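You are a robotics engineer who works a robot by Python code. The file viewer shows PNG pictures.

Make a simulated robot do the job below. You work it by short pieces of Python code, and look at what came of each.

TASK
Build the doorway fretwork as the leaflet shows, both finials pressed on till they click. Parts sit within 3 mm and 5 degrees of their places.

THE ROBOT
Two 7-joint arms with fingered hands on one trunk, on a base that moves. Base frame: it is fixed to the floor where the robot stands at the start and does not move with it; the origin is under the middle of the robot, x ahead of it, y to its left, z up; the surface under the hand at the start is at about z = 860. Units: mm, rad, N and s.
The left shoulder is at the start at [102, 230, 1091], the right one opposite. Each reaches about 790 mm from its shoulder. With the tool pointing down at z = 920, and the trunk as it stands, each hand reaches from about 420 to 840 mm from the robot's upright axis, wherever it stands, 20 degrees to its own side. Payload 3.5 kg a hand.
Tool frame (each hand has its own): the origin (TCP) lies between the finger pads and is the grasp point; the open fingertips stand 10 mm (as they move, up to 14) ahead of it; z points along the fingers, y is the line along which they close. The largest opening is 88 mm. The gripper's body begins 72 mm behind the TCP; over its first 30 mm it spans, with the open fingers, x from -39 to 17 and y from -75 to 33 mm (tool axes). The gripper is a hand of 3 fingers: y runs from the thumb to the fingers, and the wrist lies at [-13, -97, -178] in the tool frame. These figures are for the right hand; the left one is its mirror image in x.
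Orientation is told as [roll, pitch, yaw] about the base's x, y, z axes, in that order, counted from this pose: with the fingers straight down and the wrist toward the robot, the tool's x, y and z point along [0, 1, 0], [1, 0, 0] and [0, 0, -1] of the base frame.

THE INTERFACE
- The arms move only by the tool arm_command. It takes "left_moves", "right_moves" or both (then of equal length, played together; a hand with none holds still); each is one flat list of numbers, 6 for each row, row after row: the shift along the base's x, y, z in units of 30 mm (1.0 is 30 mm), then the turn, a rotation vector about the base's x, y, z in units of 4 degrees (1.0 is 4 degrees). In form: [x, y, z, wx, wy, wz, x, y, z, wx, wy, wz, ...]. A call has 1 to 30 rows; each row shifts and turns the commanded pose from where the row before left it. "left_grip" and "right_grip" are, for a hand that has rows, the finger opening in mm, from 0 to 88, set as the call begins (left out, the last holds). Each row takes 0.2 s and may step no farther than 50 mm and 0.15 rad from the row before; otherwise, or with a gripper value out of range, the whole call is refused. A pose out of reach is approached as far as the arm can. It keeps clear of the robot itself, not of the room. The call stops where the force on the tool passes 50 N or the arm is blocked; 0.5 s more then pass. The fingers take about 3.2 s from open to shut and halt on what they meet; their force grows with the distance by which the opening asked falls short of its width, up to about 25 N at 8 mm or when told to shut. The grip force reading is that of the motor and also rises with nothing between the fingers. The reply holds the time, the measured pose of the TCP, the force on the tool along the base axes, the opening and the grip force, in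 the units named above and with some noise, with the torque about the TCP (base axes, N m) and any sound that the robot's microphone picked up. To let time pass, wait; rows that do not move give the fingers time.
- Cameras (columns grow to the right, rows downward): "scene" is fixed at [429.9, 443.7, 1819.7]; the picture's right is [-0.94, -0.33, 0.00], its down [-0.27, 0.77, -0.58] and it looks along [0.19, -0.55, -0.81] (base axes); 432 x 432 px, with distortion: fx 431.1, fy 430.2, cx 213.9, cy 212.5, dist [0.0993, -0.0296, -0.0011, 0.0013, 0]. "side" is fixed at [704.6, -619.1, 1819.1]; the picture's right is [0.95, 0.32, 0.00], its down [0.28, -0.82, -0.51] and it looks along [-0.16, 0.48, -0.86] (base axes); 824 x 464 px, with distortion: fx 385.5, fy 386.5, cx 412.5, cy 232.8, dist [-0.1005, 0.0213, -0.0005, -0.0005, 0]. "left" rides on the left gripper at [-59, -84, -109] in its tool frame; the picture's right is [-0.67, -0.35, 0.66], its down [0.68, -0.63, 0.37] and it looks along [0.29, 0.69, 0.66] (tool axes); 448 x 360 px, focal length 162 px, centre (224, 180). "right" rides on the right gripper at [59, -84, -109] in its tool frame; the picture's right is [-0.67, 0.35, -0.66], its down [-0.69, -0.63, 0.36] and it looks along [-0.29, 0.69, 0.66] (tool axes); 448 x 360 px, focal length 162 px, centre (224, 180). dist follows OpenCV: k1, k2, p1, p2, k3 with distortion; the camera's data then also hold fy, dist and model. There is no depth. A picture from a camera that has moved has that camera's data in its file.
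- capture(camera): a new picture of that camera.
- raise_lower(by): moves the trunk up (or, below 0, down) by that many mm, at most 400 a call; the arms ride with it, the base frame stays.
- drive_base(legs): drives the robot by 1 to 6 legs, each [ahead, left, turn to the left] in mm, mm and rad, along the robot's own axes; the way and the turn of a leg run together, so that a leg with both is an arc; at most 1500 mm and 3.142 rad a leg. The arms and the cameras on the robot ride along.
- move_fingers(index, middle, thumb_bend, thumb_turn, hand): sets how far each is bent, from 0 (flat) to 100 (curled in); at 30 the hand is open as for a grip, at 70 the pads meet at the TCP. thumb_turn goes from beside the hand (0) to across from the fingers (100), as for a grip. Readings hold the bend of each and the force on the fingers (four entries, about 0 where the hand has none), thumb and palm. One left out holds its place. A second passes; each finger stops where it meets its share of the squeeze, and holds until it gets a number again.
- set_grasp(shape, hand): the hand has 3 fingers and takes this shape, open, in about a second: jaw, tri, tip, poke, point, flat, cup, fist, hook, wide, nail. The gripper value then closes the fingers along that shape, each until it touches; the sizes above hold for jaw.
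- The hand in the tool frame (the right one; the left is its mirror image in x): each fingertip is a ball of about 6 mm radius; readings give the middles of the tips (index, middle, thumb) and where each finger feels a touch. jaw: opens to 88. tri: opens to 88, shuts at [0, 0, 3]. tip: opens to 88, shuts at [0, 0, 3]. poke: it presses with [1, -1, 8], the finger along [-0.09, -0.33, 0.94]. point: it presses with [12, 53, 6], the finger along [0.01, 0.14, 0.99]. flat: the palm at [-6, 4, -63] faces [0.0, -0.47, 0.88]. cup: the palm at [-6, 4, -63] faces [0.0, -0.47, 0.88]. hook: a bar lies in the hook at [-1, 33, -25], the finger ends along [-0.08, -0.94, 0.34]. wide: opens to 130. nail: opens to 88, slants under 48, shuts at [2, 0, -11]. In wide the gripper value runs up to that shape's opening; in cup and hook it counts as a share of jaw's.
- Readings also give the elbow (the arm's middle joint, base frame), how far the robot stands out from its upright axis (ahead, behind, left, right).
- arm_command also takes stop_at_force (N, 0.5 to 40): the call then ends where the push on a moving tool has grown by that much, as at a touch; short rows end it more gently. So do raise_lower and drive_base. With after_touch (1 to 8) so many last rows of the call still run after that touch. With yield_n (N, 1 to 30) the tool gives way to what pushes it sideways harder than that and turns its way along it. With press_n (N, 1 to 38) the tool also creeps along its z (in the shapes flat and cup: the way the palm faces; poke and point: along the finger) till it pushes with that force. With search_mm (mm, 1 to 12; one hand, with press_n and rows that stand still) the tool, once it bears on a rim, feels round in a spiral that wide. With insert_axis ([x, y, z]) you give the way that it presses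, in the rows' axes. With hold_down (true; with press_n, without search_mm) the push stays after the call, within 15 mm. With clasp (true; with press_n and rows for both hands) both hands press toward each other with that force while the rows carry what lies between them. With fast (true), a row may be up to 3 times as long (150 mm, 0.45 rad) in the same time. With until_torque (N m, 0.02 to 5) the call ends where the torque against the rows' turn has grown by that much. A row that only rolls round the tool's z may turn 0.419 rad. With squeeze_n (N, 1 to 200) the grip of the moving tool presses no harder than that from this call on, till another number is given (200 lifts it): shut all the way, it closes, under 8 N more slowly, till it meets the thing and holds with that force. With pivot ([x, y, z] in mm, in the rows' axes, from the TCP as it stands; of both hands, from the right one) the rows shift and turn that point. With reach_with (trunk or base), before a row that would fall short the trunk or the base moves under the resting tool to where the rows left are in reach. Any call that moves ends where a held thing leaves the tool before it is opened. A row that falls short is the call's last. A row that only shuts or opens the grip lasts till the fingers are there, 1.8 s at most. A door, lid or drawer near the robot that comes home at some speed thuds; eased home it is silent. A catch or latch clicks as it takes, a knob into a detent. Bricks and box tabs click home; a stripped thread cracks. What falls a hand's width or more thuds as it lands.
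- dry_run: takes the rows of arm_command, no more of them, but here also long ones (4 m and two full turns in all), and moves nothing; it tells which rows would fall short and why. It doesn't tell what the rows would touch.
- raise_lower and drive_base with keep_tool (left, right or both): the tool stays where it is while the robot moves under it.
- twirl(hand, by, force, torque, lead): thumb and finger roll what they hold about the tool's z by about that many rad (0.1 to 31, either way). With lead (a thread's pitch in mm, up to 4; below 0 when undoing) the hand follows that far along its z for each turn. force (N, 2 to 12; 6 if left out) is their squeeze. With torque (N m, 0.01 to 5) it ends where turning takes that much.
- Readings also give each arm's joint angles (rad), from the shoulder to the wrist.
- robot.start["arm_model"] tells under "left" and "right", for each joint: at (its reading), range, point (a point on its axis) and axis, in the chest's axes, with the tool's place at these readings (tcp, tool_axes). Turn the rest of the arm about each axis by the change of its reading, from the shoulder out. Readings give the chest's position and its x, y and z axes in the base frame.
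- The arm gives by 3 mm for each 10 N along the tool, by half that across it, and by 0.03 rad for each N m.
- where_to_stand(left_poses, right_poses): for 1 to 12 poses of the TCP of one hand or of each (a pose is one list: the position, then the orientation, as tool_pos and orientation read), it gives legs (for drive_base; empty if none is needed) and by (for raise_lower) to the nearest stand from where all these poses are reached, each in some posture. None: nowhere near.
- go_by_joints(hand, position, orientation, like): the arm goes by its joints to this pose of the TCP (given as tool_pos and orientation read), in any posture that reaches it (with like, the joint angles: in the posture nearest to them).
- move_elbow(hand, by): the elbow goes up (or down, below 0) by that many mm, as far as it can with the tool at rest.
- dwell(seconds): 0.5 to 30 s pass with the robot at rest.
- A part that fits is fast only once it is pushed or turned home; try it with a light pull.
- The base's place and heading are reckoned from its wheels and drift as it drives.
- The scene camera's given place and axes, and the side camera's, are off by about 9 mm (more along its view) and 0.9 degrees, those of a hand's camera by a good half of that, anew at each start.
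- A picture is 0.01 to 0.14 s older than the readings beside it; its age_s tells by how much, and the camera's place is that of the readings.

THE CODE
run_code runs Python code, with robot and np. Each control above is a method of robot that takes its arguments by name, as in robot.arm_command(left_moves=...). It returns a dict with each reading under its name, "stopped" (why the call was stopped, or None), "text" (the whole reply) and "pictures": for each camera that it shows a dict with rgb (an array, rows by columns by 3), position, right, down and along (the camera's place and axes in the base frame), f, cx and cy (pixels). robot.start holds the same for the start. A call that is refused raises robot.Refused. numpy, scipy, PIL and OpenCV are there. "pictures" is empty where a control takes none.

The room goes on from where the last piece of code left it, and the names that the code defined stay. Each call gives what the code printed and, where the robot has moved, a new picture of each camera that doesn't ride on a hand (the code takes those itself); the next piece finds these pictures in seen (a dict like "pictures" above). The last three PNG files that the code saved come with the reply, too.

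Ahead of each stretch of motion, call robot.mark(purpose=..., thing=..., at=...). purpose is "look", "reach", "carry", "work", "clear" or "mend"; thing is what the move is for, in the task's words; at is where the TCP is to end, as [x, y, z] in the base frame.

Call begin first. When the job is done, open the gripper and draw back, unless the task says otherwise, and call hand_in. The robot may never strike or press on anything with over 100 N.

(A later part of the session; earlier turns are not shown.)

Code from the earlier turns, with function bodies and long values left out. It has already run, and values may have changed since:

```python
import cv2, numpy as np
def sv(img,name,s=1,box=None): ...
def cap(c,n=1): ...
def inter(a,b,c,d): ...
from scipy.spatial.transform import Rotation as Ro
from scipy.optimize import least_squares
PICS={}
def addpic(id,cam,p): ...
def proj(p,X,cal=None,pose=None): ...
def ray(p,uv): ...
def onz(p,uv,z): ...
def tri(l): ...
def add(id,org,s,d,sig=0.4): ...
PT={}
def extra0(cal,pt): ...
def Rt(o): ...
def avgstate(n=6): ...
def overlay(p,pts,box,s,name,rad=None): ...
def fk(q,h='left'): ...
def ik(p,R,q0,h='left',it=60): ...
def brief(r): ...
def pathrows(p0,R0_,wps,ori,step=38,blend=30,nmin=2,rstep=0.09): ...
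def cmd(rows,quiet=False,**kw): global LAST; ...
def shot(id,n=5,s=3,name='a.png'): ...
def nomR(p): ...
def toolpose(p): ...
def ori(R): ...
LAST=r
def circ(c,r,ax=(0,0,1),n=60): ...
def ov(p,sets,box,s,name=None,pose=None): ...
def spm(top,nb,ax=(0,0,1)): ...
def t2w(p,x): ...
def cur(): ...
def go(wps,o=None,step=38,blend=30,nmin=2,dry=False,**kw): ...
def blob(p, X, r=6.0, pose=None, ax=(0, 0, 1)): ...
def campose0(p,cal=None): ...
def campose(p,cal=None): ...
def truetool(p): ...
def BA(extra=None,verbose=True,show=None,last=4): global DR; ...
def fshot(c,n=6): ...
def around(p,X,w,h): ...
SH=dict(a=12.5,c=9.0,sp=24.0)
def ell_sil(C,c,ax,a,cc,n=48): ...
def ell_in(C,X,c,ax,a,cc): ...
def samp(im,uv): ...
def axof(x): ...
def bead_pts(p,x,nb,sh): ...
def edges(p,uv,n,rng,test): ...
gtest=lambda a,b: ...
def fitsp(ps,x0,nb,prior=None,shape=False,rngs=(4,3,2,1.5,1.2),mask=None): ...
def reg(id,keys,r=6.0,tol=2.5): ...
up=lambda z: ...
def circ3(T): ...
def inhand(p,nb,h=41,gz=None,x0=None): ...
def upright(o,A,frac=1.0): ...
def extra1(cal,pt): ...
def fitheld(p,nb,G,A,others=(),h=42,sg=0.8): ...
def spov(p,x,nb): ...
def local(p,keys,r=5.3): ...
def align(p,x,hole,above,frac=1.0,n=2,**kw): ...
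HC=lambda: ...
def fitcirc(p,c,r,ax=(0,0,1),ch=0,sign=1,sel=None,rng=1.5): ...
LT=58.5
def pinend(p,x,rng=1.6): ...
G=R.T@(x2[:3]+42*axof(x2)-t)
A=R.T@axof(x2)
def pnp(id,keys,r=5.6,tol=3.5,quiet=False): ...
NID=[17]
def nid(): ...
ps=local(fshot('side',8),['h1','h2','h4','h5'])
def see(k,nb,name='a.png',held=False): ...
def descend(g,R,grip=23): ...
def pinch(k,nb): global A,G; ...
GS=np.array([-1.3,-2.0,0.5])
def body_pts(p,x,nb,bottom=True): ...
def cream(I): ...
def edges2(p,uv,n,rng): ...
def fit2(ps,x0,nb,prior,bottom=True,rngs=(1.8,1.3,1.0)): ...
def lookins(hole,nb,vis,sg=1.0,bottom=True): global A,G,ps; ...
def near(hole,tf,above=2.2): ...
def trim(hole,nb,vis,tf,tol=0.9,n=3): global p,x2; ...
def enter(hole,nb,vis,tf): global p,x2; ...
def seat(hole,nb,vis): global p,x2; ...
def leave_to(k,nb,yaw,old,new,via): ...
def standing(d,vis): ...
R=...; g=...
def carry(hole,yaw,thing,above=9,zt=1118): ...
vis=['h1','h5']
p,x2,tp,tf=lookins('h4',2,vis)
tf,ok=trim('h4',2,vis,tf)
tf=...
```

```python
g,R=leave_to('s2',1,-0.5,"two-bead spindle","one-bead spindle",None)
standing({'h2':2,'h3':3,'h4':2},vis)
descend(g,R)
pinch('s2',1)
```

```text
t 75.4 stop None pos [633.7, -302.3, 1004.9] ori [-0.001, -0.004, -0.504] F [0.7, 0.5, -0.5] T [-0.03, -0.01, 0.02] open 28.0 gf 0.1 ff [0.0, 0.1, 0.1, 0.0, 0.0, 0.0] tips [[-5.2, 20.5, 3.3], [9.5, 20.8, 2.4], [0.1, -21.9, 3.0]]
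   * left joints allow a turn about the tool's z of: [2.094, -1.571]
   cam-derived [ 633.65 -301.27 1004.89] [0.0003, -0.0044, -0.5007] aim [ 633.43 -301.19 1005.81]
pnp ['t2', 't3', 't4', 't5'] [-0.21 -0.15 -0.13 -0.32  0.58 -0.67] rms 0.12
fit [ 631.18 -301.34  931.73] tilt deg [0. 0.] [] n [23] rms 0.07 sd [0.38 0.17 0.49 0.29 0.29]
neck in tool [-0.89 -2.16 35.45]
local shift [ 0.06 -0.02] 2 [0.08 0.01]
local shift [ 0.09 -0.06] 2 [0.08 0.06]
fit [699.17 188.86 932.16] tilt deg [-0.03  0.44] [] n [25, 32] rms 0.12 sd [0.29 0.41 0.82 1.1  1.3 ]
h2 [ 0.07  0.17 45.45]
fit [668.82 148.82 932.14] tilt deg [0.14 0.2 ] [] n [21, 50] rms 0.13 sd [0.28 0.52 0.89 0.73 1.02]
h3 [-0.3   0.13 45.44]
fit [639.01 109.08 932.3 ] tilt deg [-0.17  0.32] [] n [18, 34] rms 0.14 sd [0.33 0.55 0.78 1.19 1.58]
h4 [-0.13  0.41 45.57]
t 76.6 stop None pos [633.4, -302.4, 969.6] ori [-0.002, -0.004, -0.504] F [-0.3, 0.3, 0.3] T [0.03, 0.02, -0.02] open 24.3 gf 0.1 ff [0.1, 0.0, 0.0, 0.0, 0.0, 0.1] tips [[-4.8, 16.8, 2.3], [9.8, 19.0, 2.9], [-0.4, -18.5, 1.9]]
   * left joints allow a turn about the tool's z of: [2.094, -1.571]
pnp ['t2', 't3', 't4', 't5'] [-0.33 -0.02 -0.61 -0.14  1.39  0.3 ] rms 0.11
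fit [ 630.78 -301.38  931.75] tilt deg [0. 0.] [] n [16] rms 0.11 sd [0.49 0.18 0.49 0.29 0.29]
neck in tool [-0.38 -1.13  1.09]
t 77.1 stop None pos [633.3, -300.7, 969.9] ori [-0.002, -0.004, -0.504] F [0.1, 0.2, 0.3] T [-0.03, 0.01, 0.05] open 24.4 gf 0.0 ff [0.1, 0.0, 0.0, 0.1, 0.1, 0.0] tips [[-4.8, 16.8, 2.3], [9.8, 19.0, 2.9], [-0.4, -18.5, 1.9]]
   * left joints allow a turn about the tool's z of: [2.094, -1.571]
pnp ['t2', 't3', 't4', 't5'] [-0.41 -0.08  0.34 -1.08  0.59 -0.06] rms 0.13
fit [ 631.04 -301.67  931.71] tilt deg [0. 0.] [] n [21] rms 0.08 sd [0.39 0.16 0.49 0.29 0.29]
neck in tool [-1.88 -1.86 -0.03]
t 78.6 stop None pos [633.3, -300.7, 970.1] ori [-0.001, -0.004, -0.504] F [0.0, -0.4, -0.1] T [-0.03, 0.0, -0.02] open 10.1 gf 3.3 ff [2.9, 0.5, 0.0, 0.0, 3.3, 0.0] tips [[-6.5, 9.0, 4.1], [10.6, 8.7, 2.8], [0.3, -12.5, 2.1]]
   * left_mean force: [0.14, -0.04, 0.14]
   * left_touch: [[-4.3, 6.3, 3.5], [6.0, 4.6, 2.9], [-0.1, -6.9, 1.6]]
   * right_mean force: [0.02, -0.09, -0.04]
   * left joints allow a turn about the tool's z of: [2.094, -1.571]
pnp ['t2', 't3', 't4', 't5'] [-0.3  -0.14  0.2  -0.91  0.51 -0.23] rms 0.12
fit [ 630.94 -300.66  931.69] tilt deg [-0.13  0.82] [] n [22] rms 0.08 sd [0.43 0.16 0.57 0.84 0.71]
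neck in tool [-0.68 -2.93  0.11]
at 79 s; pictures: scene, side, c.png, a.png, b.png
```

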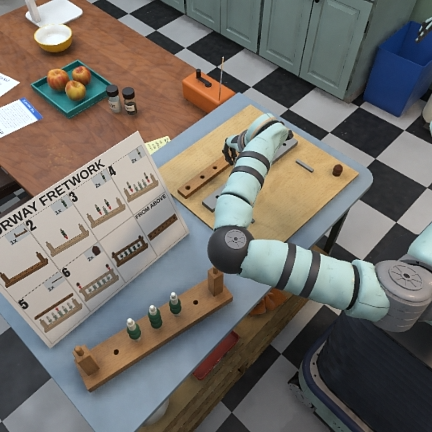

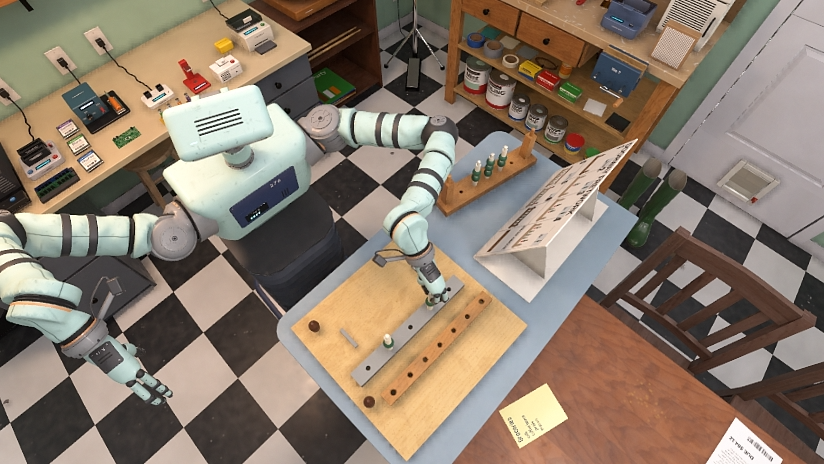

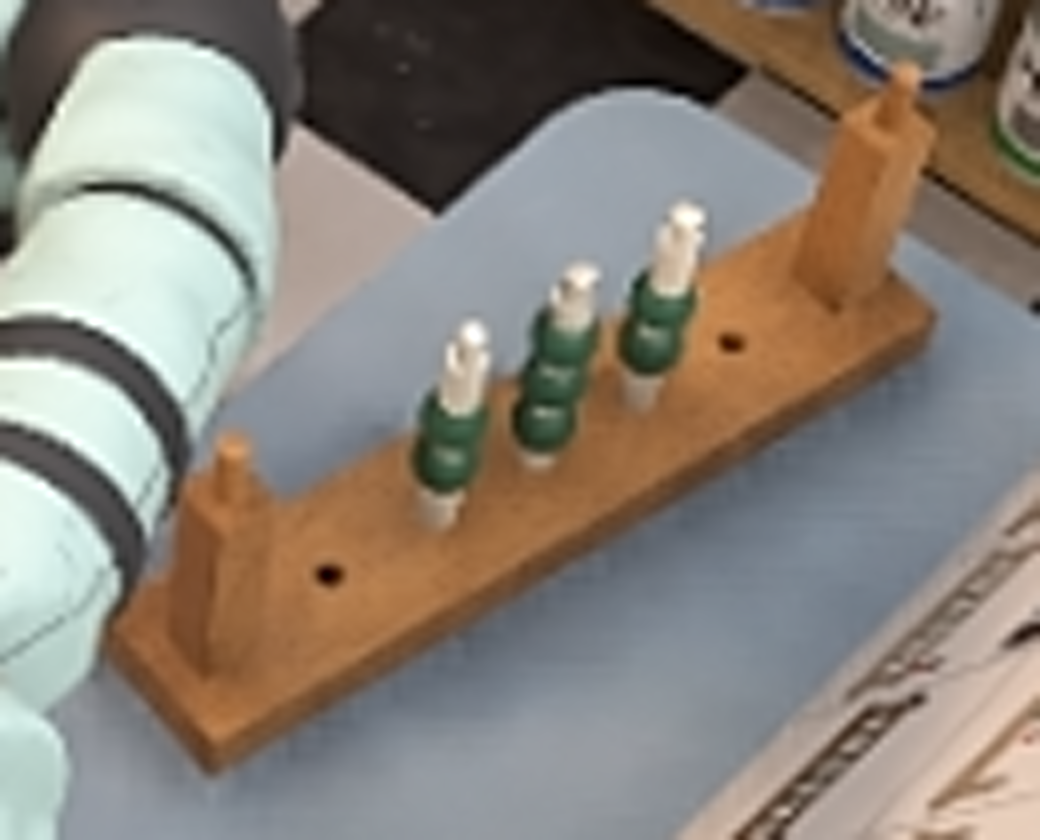

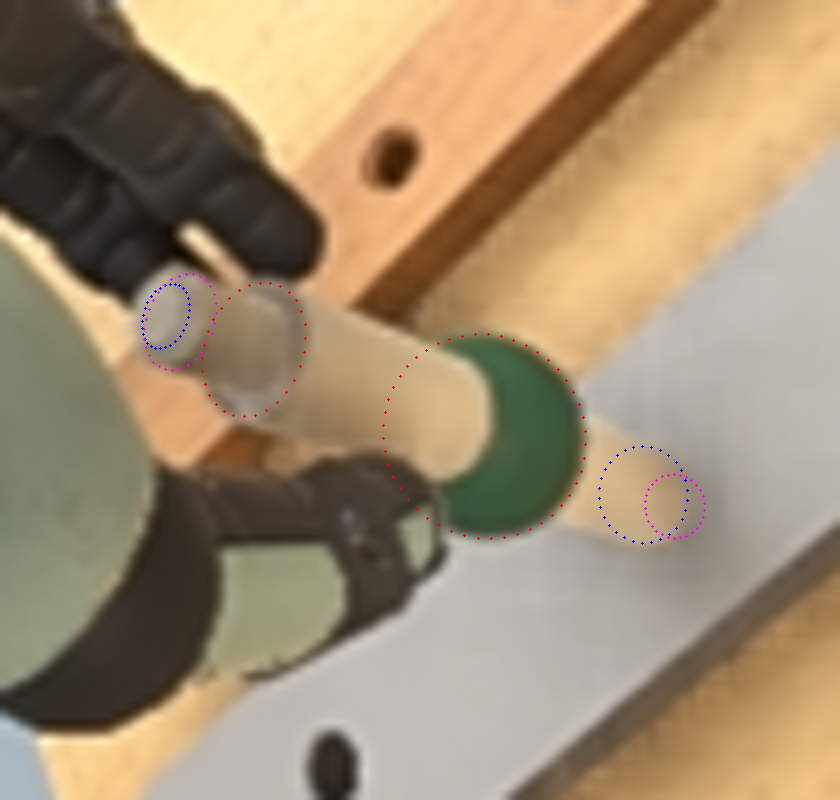

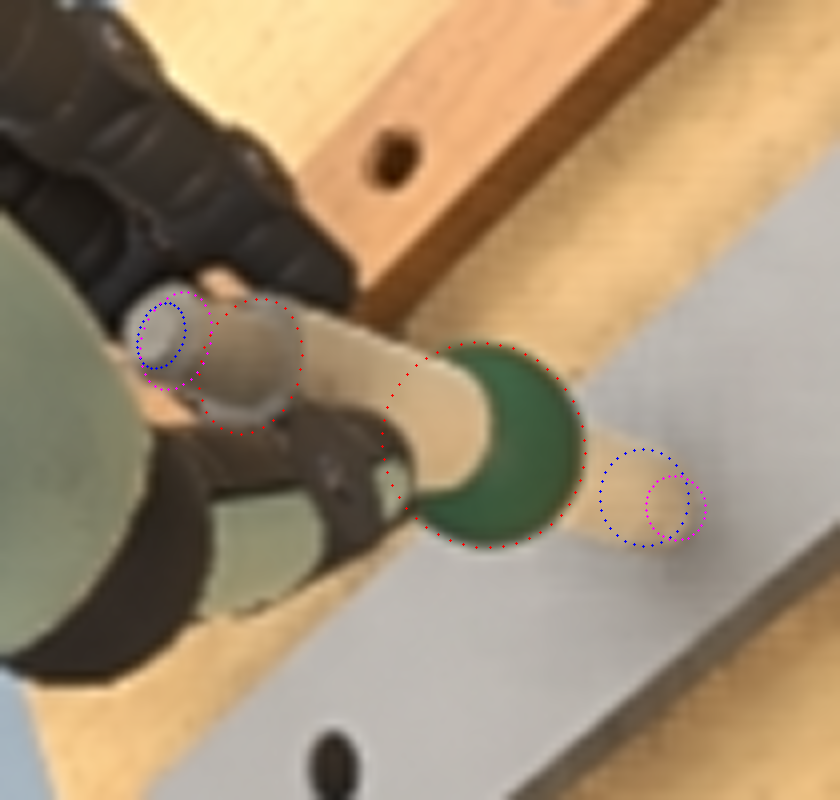

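```python
STAND={'h2':2,'h3':3,'h4':2}
def pnp2(id,hole=None):
    p=PICS[id]; C0,Rc=campose0(p); C,R=campose(p); z=np.r_[C-C0,Ro.from_matrix(R@Rc.T).as_rotvec()]
    f=lambda z:(C0+z[:3],Ro.from_rotvec(z[3:]).as_matrix()@Rc)
    M=p.get('marks',[]); q=dict(p)
    for rng in(2.2,1.4,1.0):
        q['pose']=f(z); D=[]
        for h,nb in STAND.items():
            x=np.r_[PT[h]+[0,0,45.2],0,0]; uv,n,v=bead_pts(q,x,nb,SH); E,ok=edges(q,uv,n,rng,gtest); D.append((x,nb,E,n,ok&v))
        def res(z):
            q['pose']=f(z)
            r=np.concatenate([((bead_pts(q,x,nb,SH)[0]-E)*n).sum(1)[ok]/0.3 for x,nb,E,n,ok in D]); r=r/(1+r*r)**0.25*0.5
            return np.r_[r,np.concatenate([(proj(q,PT[k])-uv)/0.25 for k,uv in M]) if M else [],z/np.r_[[0.9]*3,[0.0025]*3]]
        s=least_squares(res,z,x_scale='jac'); z=s.x
    p['pose']=f(z); print('pnp2',[int(d[4].sum()) for d in D],z*[1,1,1,1e3,1e3,1e3],'rms',round(np.sqrt(np.mean(s.fun**2))*0.6,2))
def lookins(hole,nb,vis,sg=1.0,bottom=True):
    global ps,G,A
    id=nid(); p=shot(id,name=None); pnp(id,vis+['t0','t1'],r=5.3); pnp2(id)
    ps=fshot('side',8); ps['cx']+=0.04
    t,R=truetool(p); gw=t+R@G; a=R@A
    pr=lambda x:np.r_[R.T@(x[:3]+42*axof(x)-gw)/[0.8,0.8,sg],(x[3:5]-a[:2]/a[2])/0.03]
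    x=fitsp([p,ps],np.r_[gw-42*a,a[:2]/a[2]],nb,prior=pr,rngs=(3,2,1.5))
    x=fit2([p,ps],x,nb,pr,bottom); tf=x[:3]-LT*axof(x); tp=pinend(p,x) if bottom else tf
    G0=G; G=R.T@(x[:3]+42*axof(x)-t); A=R.T@axof(x)
    print('G',G0,'->',G,'| err fit',PT[hole]-tf,'err pin edge',PT[hole]-tp)
    ov(p,spov(p,x,nb)[:nb]+[circ(x[:3]+axof(x)*57.3,5,axof(x),24),circ(tf+[0,0,1.2],5,n=24)]+HC(),(200,180,330,260),10,'a.png')
    ov(ps,[],around(ps,x[:3]-[0,0,10],24,24),14,'b.png')
    return p,x,tp,tf
r=carry('h1',-0.52,"one-bead spindle")
print(LAST['left_joint angles'])
vis=['h5']
p,x2,tp,tf=lookins('h1',1,vis)
sv(p['rgb'],'c.png',2); idH1='left%d'%NID[0]
```

```text
t 85.8 stop None pos [732.3, 226.6, 992.4] ori [0.006, 0.006, -0.515] F [0.0, -0.4, -0.3] T [0.02, 0.0, -0.03] open 9.1 gf 0.0 ff [0.8, 0.0, 0.0, 0.0, 0.8, 0.1] tips [[-4.6, 9.5, 4.0], [10.2, 9.1, 3.1], [0.5, -13.2, 2.6]]
   * left_touch: [[-3.0, 5.9, 4.3], -, [0.0, -8.5, 3.6]]
   * left joints allow a turn about the tool's z of: [0.349, -2.269]
   cam-derived [733.54 228.16 992.97] [0.0064, 0.0025, -0.5116] aim [731.96 227.81 991.86]
[1.342, 2.061, -1.326, 1.302, 2.613, -1.112, -0.286]
no marks
pnp2 [12, 20, 7] [-0.97 -0.29 -1.13  0.22  1.97 -1.77] rms 0.27
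fit [729.33 228.32 953.5 ] tilt deg [0.18 0.36] [] n [13, 28] rms 0.11 sd [0.37 0.2  0.55 0.98 0.94]
fit2 [729.39 228.23 953.43] tilt [0.62 1.26] n [(13, 41), (28, 52)] rms 0.17
pin end corr [-0.27  0.13] 19 0.17
G [-0.63 -2.96 -4.39] -> [ 0.02 -2.93 -3.75] | err fit [ 0.33  1.75 -8.2 ] err pin edge [ 0.6   1.62 -8.2 ]
at 86 s; pictures: scene, side, a.png, b.png, c.png
```

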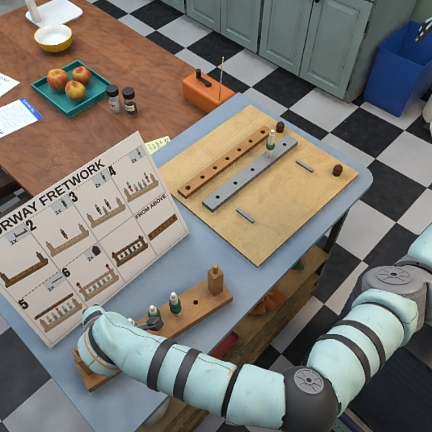

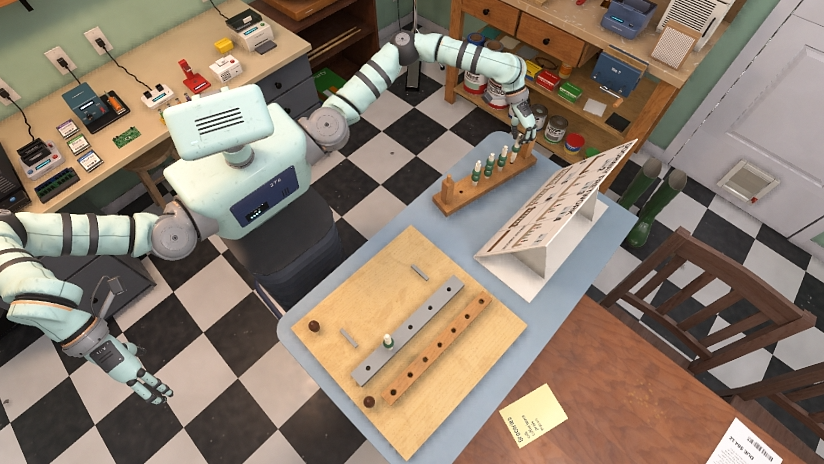

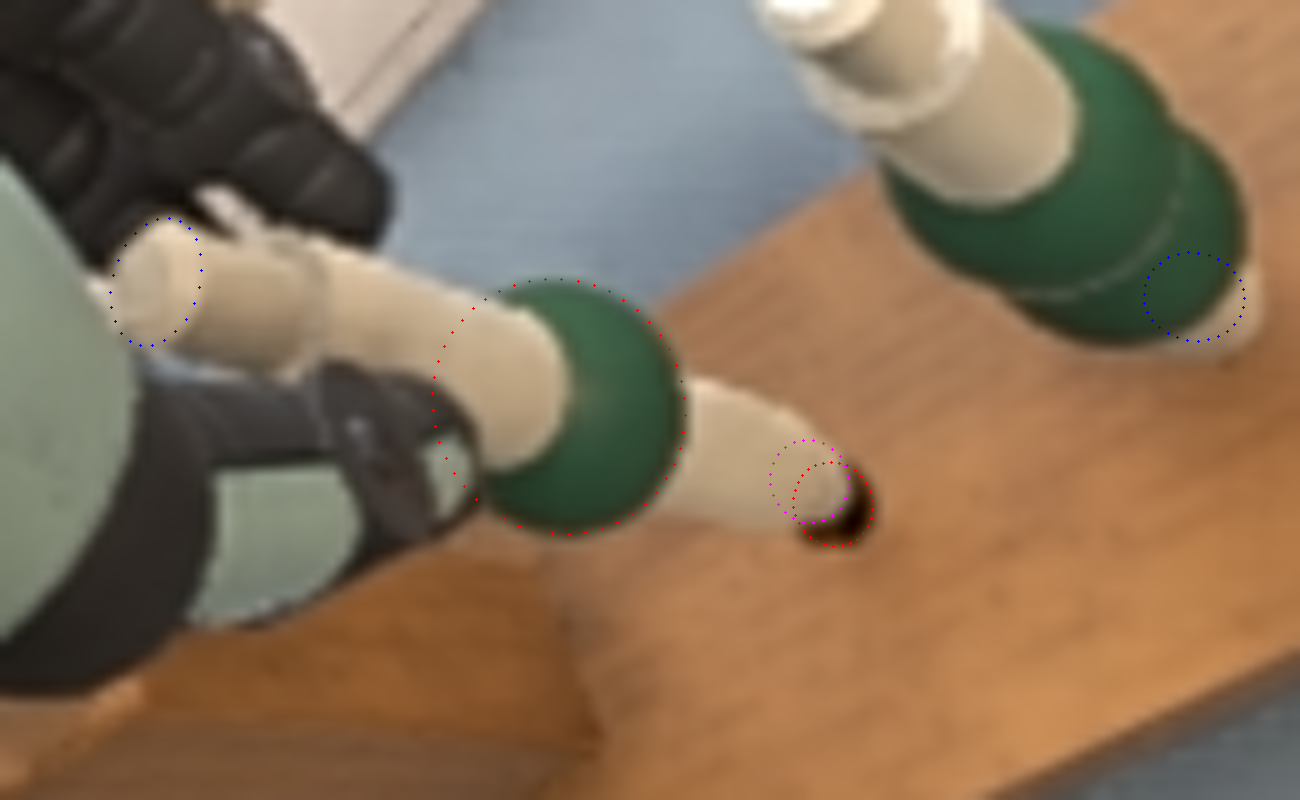

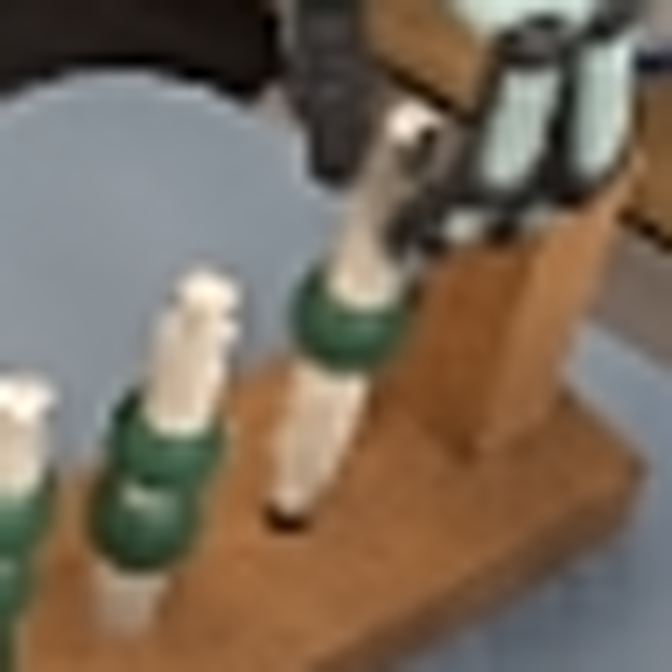

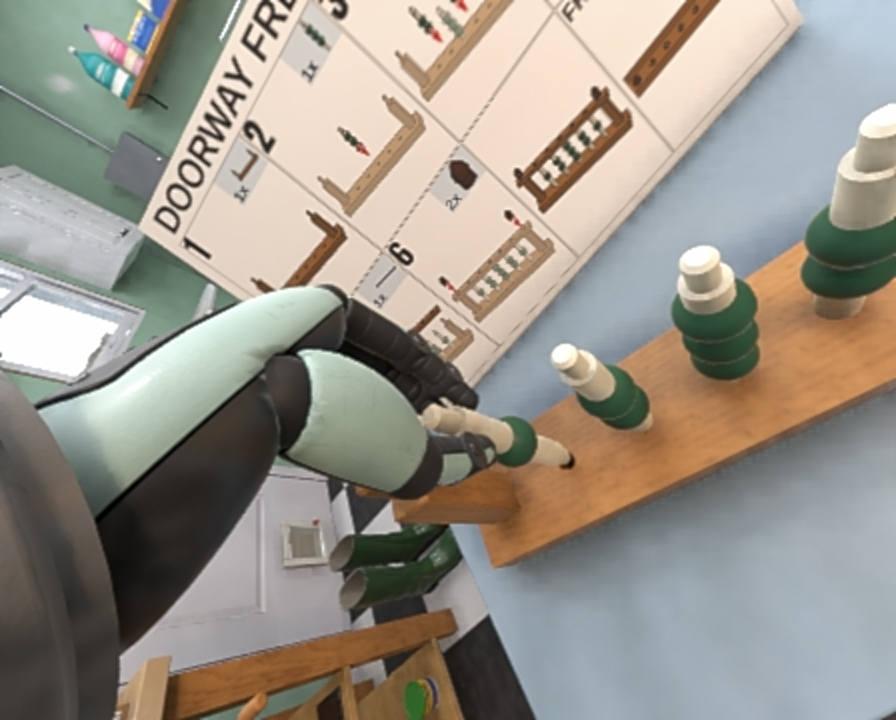

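```python
tf,ok=trim('h1',1,vis,tf,tol=1.0)
if ok:
    tf=enter('h1',1,vis,tf)
    if (PT['h1']-tf)[2]>2: gap=seat('h1',1,vis)
```

```text
t 86.4 stop None pos [734.2, 228.9, 986.2] ori [0.004, 0.006, -0.515] F [-0.2, -0.2, 0.9] T [-0.01, -0.03, -0.05] open 9.1 gf 0.2 ff [0.8, 0.0, 0.0, 0.0, 0.8, 0.1] tips [[-4.6, 9.5, 4.0], [10.2, 9.1, 3.1], [0.5, -13.2, 2.6]]
   * left_touch: [[-2.9, 5.6, 3.9], -, [0.1, -7.5, 2.7]]
   * left joints allow a turn about the tool's z of: [0.175, -2.269]
no marks
pnp2 [15, 20, 9] [ 0.38  0.66 -0.62  1.15  0.36 -1.36] rms 0.21
fit [730.74 229.44 948.01] tilt deg [1.   1.09] [] n [13, 26] rms 0.13 sd [0.39 0.2  0.59 0.99 0.94]
fit2 [730.81 229.31 947.8 ] tilt [0.65 1.2 ] n [(13, 38), (28, 57)] rms 0.17
pin end corr [-0.21 -0.02] 19 0.17
G [ 0.02 -2.93 -3.75] -> [-0.1  -3.18 -4.14] | err fit [-1.06  0.62 -2.56] err pin edge [-0.84  0.64 -2.56]
t 86.8 stop None pos [732.5, 228.7, 985.5] ori [0.006, 0.006, -0.515] F [0.2, -0.2, 0.0] T [0.0, 0.02, 0.02] open 9.1 gf 0.4 ff [0.7, 0.1, 0.1, 0.0, 0.8, 0.0] tips [[-4.6, 9.5, 4.0], [10.2, 9.1, 3.1], [0.5, -13.2, 2.6]]
   * left_touch: [[-3.3, 6.2, 4.7], -, [-0.1, -8.2, 2.5]]
   * left joints allow a turn about the tool's z of: [0.349, -2.269]
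no marks
pnp2 [15, 21, 12] [-0.41  0.12 -0.66  0.48  1.07 -1.93] rms 0.22
fit [728.85 229.46 947.17] tilt deg [0.8  1.27] [] n [15, 22] rms 0.12 sd [0.38 0.2  0.58 0.99 0.94]
fit2 [728.91 229.26 947.3 ] tilt [0.47 1.56] n [(14, 42), (22, 50)] rms 0.17
pin end corr [-0.19 -0.02] 19 0.1
G [-0.1  -3.18 -4.14] -> [-0.2  -3.38 -4.24] | err fit [ 0.65  1.04 -2.07] err pin edge [ 0.84  1.06 -2.07]
t 87.3 stop None pos [731.8, 229.8, 985.1] ori [0.006, 0.006, -0.515] F [-0.4, 0.3, -0.5] T [-0.03, -0.01, 0.01] open 9.1 gf 0.4 ff [0.8, 0.0, 0.1, 0.0, 0.8, 0.1] tips [[-4.6, 9.5, 4.0], [10.2, 9.1, 3.1], [0.5, -13.2, 2.6]]
   * left_touch: [[-3.2, 6.1, 3.6], -, [0.2, -8.5, 3.1]]
   * left joints allow a turn about the tool's z of: [0.175, -2.269]
no marks
pnp2 [11, 22, 10] [ 0.35  0.56 -0.9   1.    0.3  -1.19] rms 0.23
fit [729.04 230.66 947.51] tilt deg [0.28 1.1 ] [] n [13, 22] rms 0.12 sd [0.42 0.2  0.59 1.   0.94]
fit2 [729.03 230.47 947.77] tilt [0.32 1.18] n [(13, 38), (21, 50)] rms 0.15
pin end corr [-0.05 -0.15] 19 0.15
G [-0.2  -3.38 -4.24] -> [-0.2  -3.31 -4.05] | err fit [ 0.38 -0.56 -2.53] err pin edge [ 0.42 -0.41 -2.53]
t 88.4 stop None pos [731.9, 227.2, 978.5] ori [0.006, 0.006, -0.515] F [-0.3, 0.4, 0.3] T [-0.02, 0.03, 0.0] open 9.1 gf 0.6 ff [0.8, 0.0, 0.1, 0.1, 0.8, 0.0] tips [[-4.6, 9.5, 4.0], [10.2, 9.1, 3.1], [0.5, -13.2, 2.6]]
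   * left_touch: [[-3.2, 5.6, 4.3], -, [0.5, -8.4, 3.5]]
   * left joints allow a turn about the tool's z of: [0.175, -2.269]
no marks
pnp2 [10, 17, 12] [-0.68  1.52 -0.37  1.79  1.43 -1.49] rms 0.27
fit [728.94 229.7  941.24] tilt deg [0.57 0.91] [] n [11, 24] rms 0.09 sd [0.44 0.21 0.69 1.01 0.94]
fit2 [729.09 229.49 941.31] tilt [-0.05  1.06] n [(11, 31), (24, 44)] rms 0.16
G [-0.2  -3.31 -4.05] -> [-0.39 -3.6  -4.67] | err fit [-0.05  0.29  3.94] err pin edge [-0.05  0.29  3.94]
t 89.7 stop None pos [732.7, 227.4, 967.6] ori [0.006, 0.006, -0.515] F [0.7, 0.3, 1.0] T [-0.01, 0.0, 0.04] open 9.1 gf 0.6 ff [0.6, 0.3, 0.1, 0.1, 0.7, 0.0] tips [[-4.6, 9.5, 4.0], [10.2, 9.1, 3.1], [0.5, -13.2, 2.6]]
   * left_touch: [[-1.8, 6.2, 4.4], [6.5, 6.0, 2.6], [1.0, -8.6, 3.0]]
   * left joints allow a turn about the tool's z of: [0.175, -2.269]
no marks
pnp2 [14, 11, 13] [-0.27  0.39 -0.22  0.39  0.6  -1.49] rms 0.2
fit [729.49 230.02 932.56] tilt deg [-1.17 -0.09] [] n [11, 25] rms 0.13 sd [0.41 0.21 0.66 1.   0.94]
fit2 [729.3  229.83 932.91] tilt [-0.46  0.55] n [(10, 27), (24, 30)] rms 0.16
G [-0.39 -3.6  -4.67] -> [ 0.46 -3.39 -5.73] | err fit [-0.68 -0.57 12.34] err pin edge [-0.68 -0.57 12.34]
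shoulder over base [0.57 0.7  1.16]
at 90 s; pictures: scene, side, a.png, b.png
```

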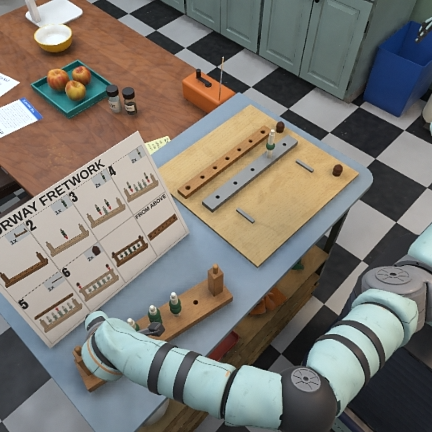

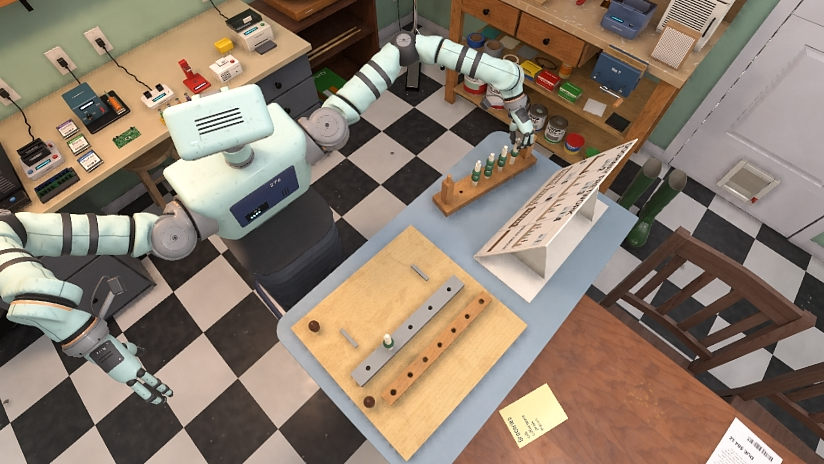

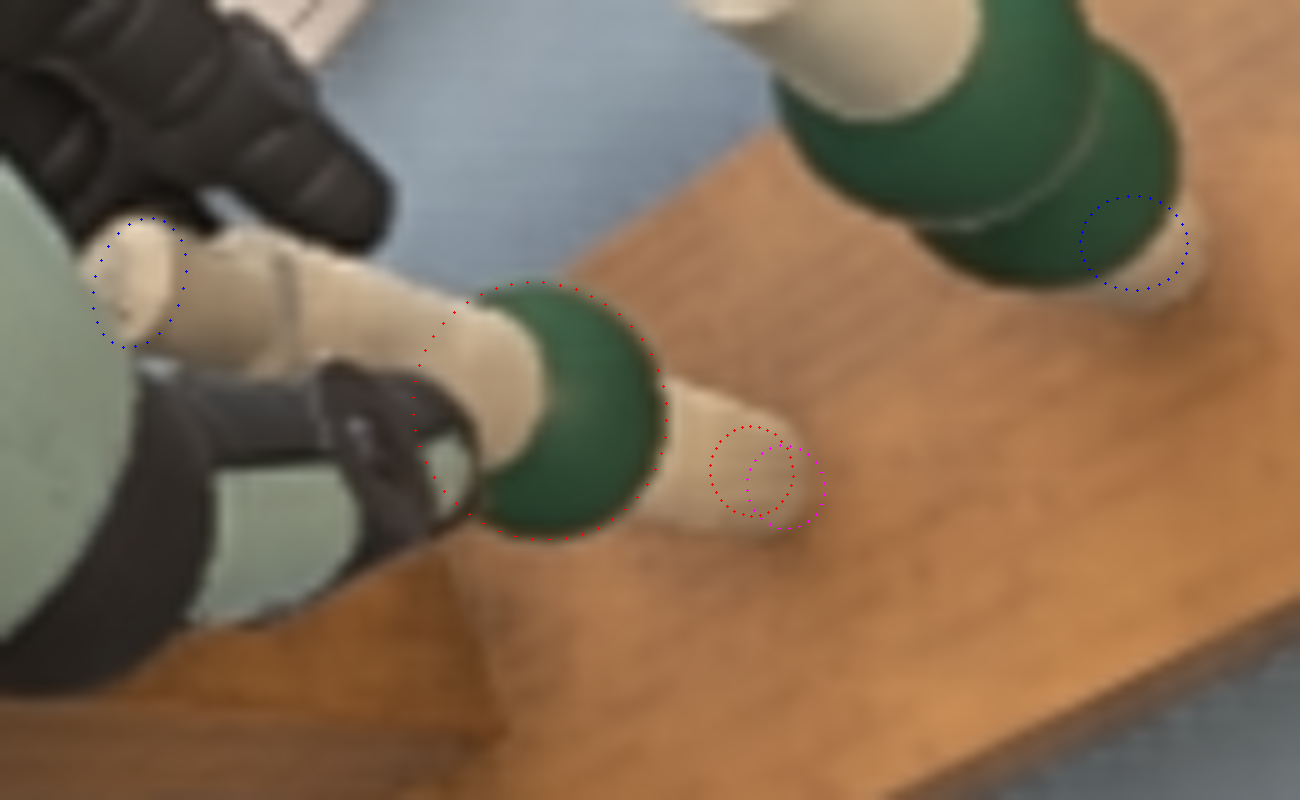

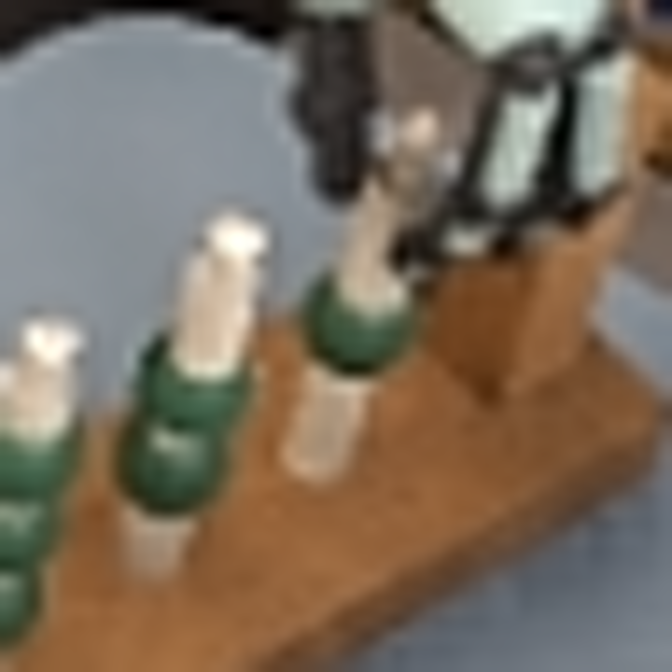

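```python
def pinch(k,nb):
    global G,A
    p,x,g,R=see(k,nb)
    e=g-GS
    if not(-0.9<e[0]<1.2) or abs(e[1])>1.5 or abs(e[2])>2.5:
        if np.linalg.norm(e)>5: raise RuntimeError('far off')
        cmd([[*(0.8*R@e/30),0,0,0]]); p,x,g,R=see(k,nb); e=g-GS
        if not(-1.1<e[0]<1.4) or abs(e[1])>1.7 or abs(e[2])>3: raise RuntimeError('still off')
    cmd([[0]*6]*2,left_grip=9.5,squeeze_n=5)
    p,x,g,R=see(k,nb,'b.png',True)
    t,R=truetool(p); G=R.T@(x[:3]+42*axof(x)-t); A=R.T@axof(x)
g,R=leave_to('s4',1,-0.55,"one-bead spindle","one-bead spindle",None)
STAND['h1']=1
standing(STAND,['h5'])
descend(g,R)
pinch('s4',1)
```

```text
t 97.4 stop None pos [573.4, -428.4, 1004.6] ori [-0.004, 0.004, -0.556] F [0.4, 0.2, -0.1] T [0.02, 0.01, 0.02] open 27.2 gf 0.1 ff [0.1, 0.0, 0.0, 0.0, 0.0, 0.0] tips [[-5.1, 20.7, 4.1], [10.4, 20.6, 2.4], [-0.3, -22.4, 3.3]]
   * left joints allow a turn about the tool's z of: [1.92, -1.222]
   cam-derived [ 572.87 -427.42 1005.23] [-0.0026, 0.0039, -0.5549] aim [ 571.89 -427.48 1005.46]
pnp ['t0', 't1', 't5', 't6'] [ 0.23  0.05 -0.02 -0.2  -0.23 -0.24] rms 0.09
fit [ 569.72 -427.42  931.75] tilt deg [0. 0.] [] n [23] rms 0.08 sd [0.36 0.17 0.49 0.29 0.29]
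neck in tool [-1.71 -2.77 36.  ]
local shift [-0.01 -0.06] 1 [0. 0.]
local shift [-0.    0.03] 1 [0. 0.]
fit [699.1  188.83 932.29] tilt deg [0.28 0.2 ] [] n [26, 36] rms 0.09 sd [0.28 0.39 0.71 1.07 1.28]
h2 [ 0.01  0.14 45.59]
fit [668.93 148.9  932.01] tilt deg [ 0.23 -0.43] [] n [28, 57] rms 0.11 sd [0.25 0.47 0.79 0.64 0.97]
h3 [-0.19  0.21 45.32]
fit [639.03 109.26 932.22] tilt deg [-0.46 -0.12] [] n [23, 42] rms 0.1 sd [0.27 0.48 0.74 1.06 1.46]
h4 [-0.11  0.59 45.5 ]
fit [729.   229.18 932.71] tilt deg [0. 0.] [] n [19, 25] rms 0.1 sd [0.35 0.41 0.72 1.71 1.71]
h1 [-0.09  0.48 45.96]
t 98.6 stop None pos [573.2, -428.7, 969.3] ori [-0.002, 0.004, -0.556] F [0.3, 0.1, -0.2] T [-0.02, 0.02, -0.01] open 24.2 gf 0.1 ff [0.0, 0.0, 0.0, 0.1, 0.0, 0.0] tips [[-4.5, 17.2, 2.1], [8.7, 17.1, 3.7], [-0.7, -19.5, 2.8]]
   * left joints allow a turn about the tool's z of: [1.92, -1.396]
pnp ['t0', 't1', 't5', 't6'] [-0.15  0.18 -0.04 -0.16  0.48  2.  ] rms 0.08
fit [ 569.38 -427.66  931.76] tilt deg [0. 0.] [] n [17] rms 0.1 sd [0.43 0.18 0.49 0.29 0.29]
neck in tool [-0.75 -3.13  0.27]
t 99.6 stop None pos [573.2, -428.7, 969.3] ori [-0.002, 0.006, -0.556] F [0.0, -0.4, -0.1] T [0.01, -0.02, -0.03] open 11.9 gf 4.0 ff [1.7, 0.9, 0.0, 0.0, 2.9, 0.1] tips [[-5.0, 12.1, 2.5], [8.9, 10.7, 3.4], [0.2, -10.8, 2.2]]
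   * left_mean force: [0.12, -0.16, 0.01]
   * left_touch: [[-3.2, 8.4, 3.0], [6.4, 6.6, 3.3], [-0.3, -6.3, 1.3]]
   * right_mean force: [0.0, 0.07, -0.12]
   * left joints allow a turn about the tool's z of: [1.92, -1.396]
pnp ['t0', 't1', 't5', 't6'] [-0.17  0.19  0.   -0.11  0.44  1.91] rms 0.07
fit [ 570.61 -428.08  931.73] tilt deg [ 1.27 -0.62] [] n [21] rms 0.08 sd [0.45 0.16 0.58 0.86 0.71]
neck in tool [-0.35 -0.9   0.41]
at 100 s; pictures: scene, side, c.png, a.png, b.png
```

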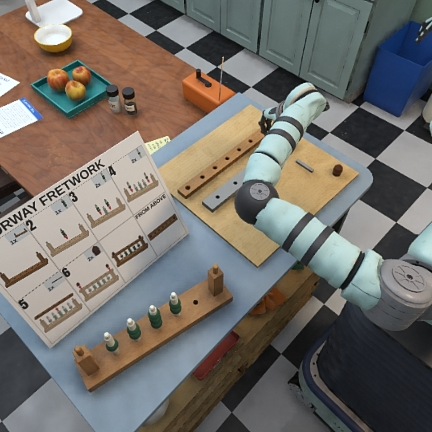

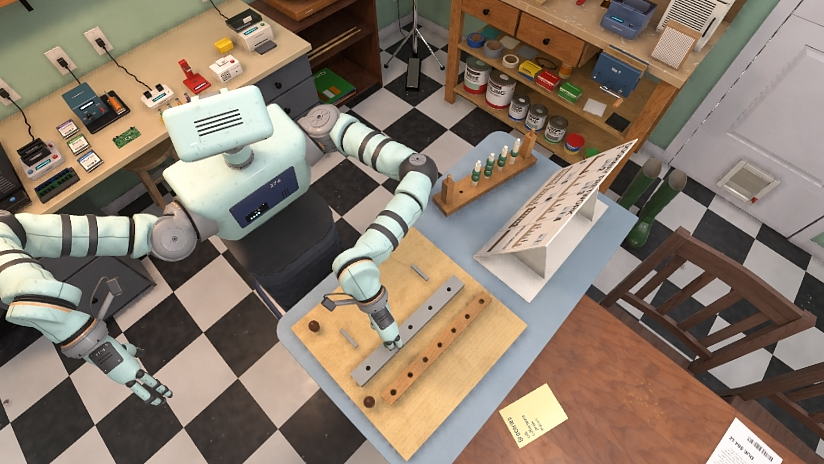

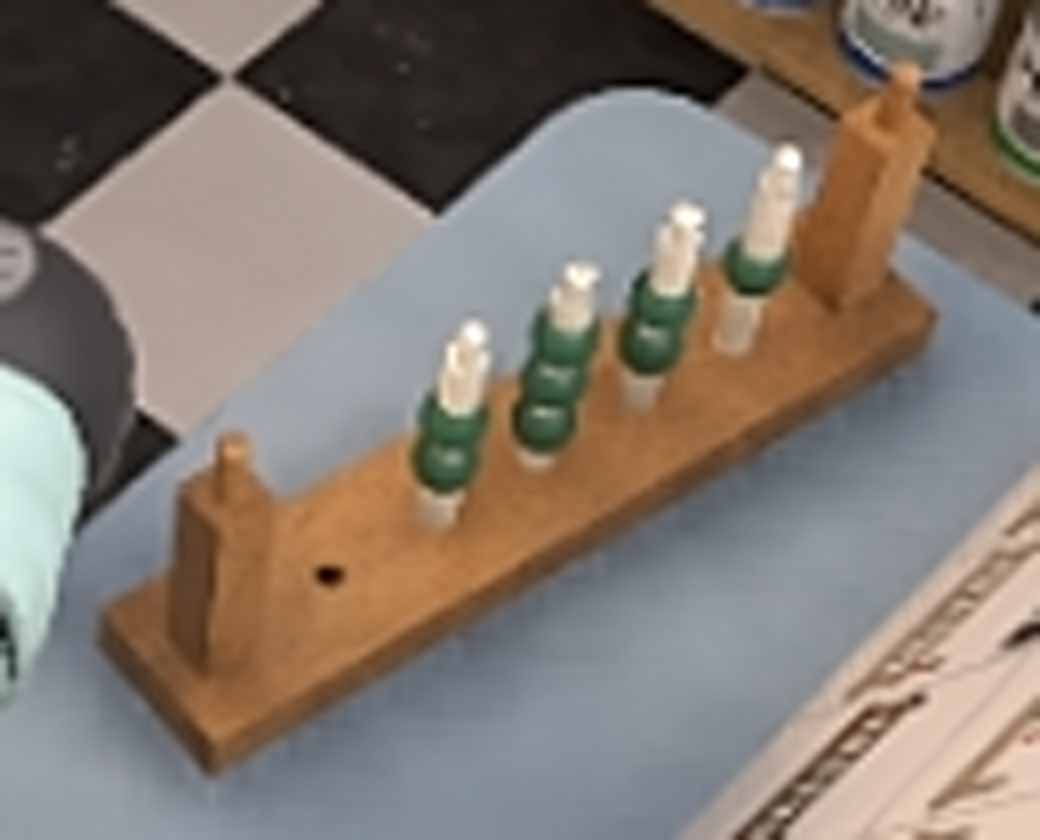

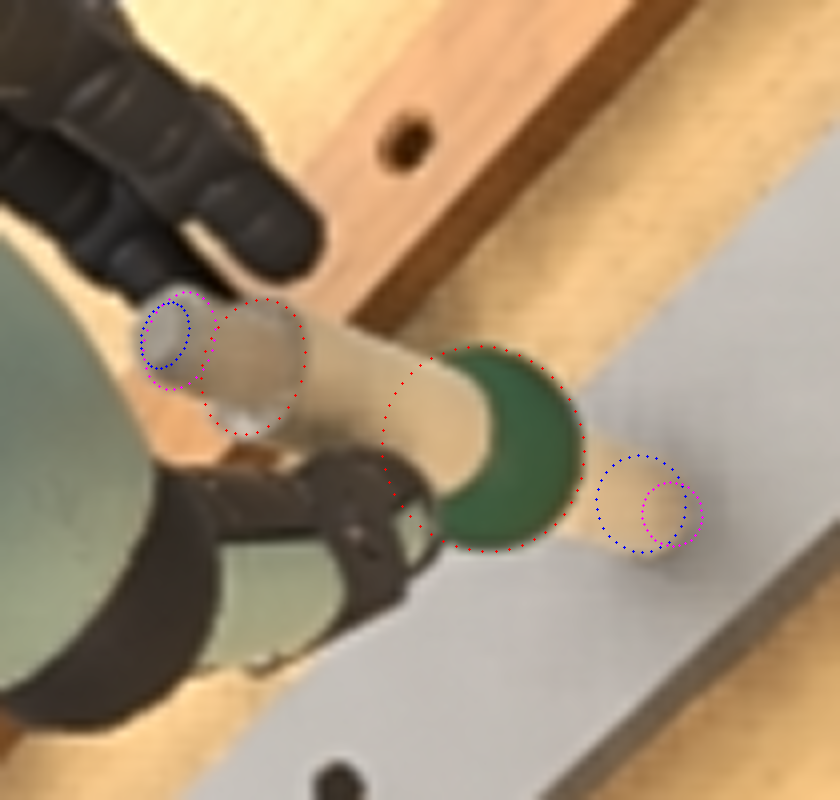

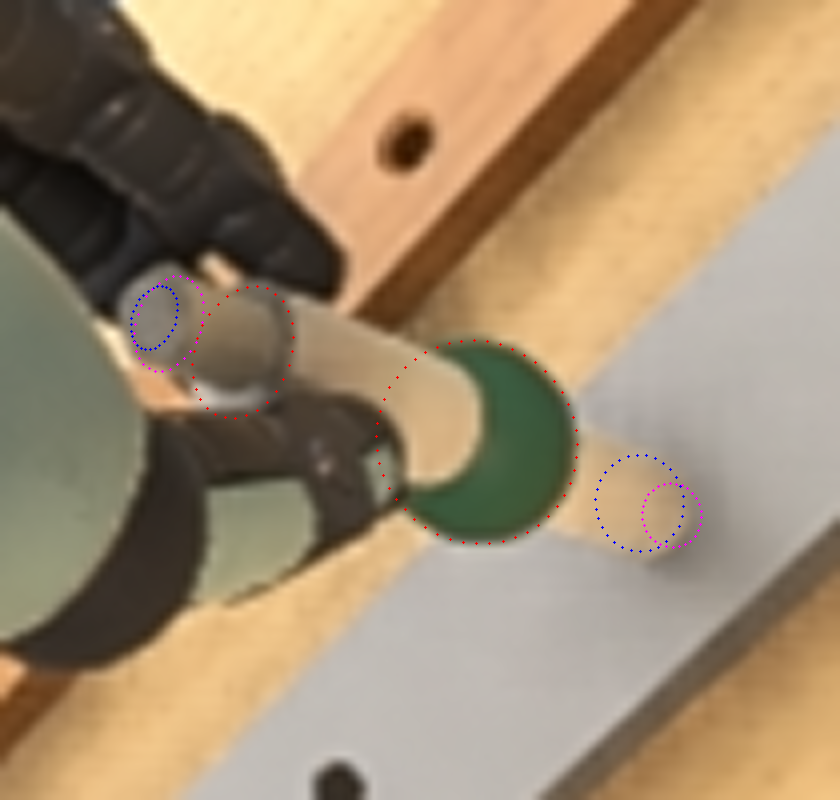

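```python
r=carry('h5',-0.62,"one-bead spindle",zt=1120)
print(LAST['left_joint angles'])
vis=[]
p,x2,tp,tf=lookins('h5',1,vis)
sv(p['rgb'],'c.png',2); idH5='left%d'%NID[0]
```

```text
t 106.6 stop None pos [607.5, 70.2, 991.7] ori [-0.004, -0.013, -0.613] F [-0.9, 0.2, -0.9] T [0.03, 0.02, -0.02] open 11.0 gf 2.4 ff [1.0, 0.6, 0.0, 0.0, 1.5, 0.0] tips [[-5.1, 12.6, 4.3], [8.9, 10.7, 3.4], [0.2, -12.1, 1.4]]
   * left_touch: [[-2.9, 7.7, 3.4], [5.8, 7.2, 2.6], [0.4, -5.4, 2.9]]
   * left joints allow a turn about the tool's z of: [0.873, -1.571]
   cam-derived [608.19  70.33 992.8 ] [-0.0036, -0.0131, -0.6135] aim [610.06  68.45 992.16]
[1.557, 2.318, -1.344, 2.147, 2.168, -0.939, 0.304]
pnp ['t0', 't1'] [-0.08  0.04 -0.29  0.93  0.58 -0.11] rms 0.06
pnp2 [23, 34, 11, 10] [-0.62 -0.08 -0.2   0.69  1.01  1.32] rms 0.16
fit [604.56  72.82 954.7 ] tilt deg [ 2.1 -2.1] [] n [15, 26] rms 0.19 sd [0.33 0.18 0.53 0.98 0.93]
fit2 [604.39  72.72 955.03] tilt [ 2.62 -2.44] n [(16, 38), (26, 32)] rms 0.21
pin end corr [-0.11 -0.08] 18 0.18
G [-0.35 -0.81 -4.08] -> [-0.29 -1.17 -4.46] | err fit [ 7.44 -6.55 -9.9 ] err pin edge [ 7.56 -6.47 -9.9 ]
at 107 s; pictures: scene, side, a.png, b.png, c.png
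```

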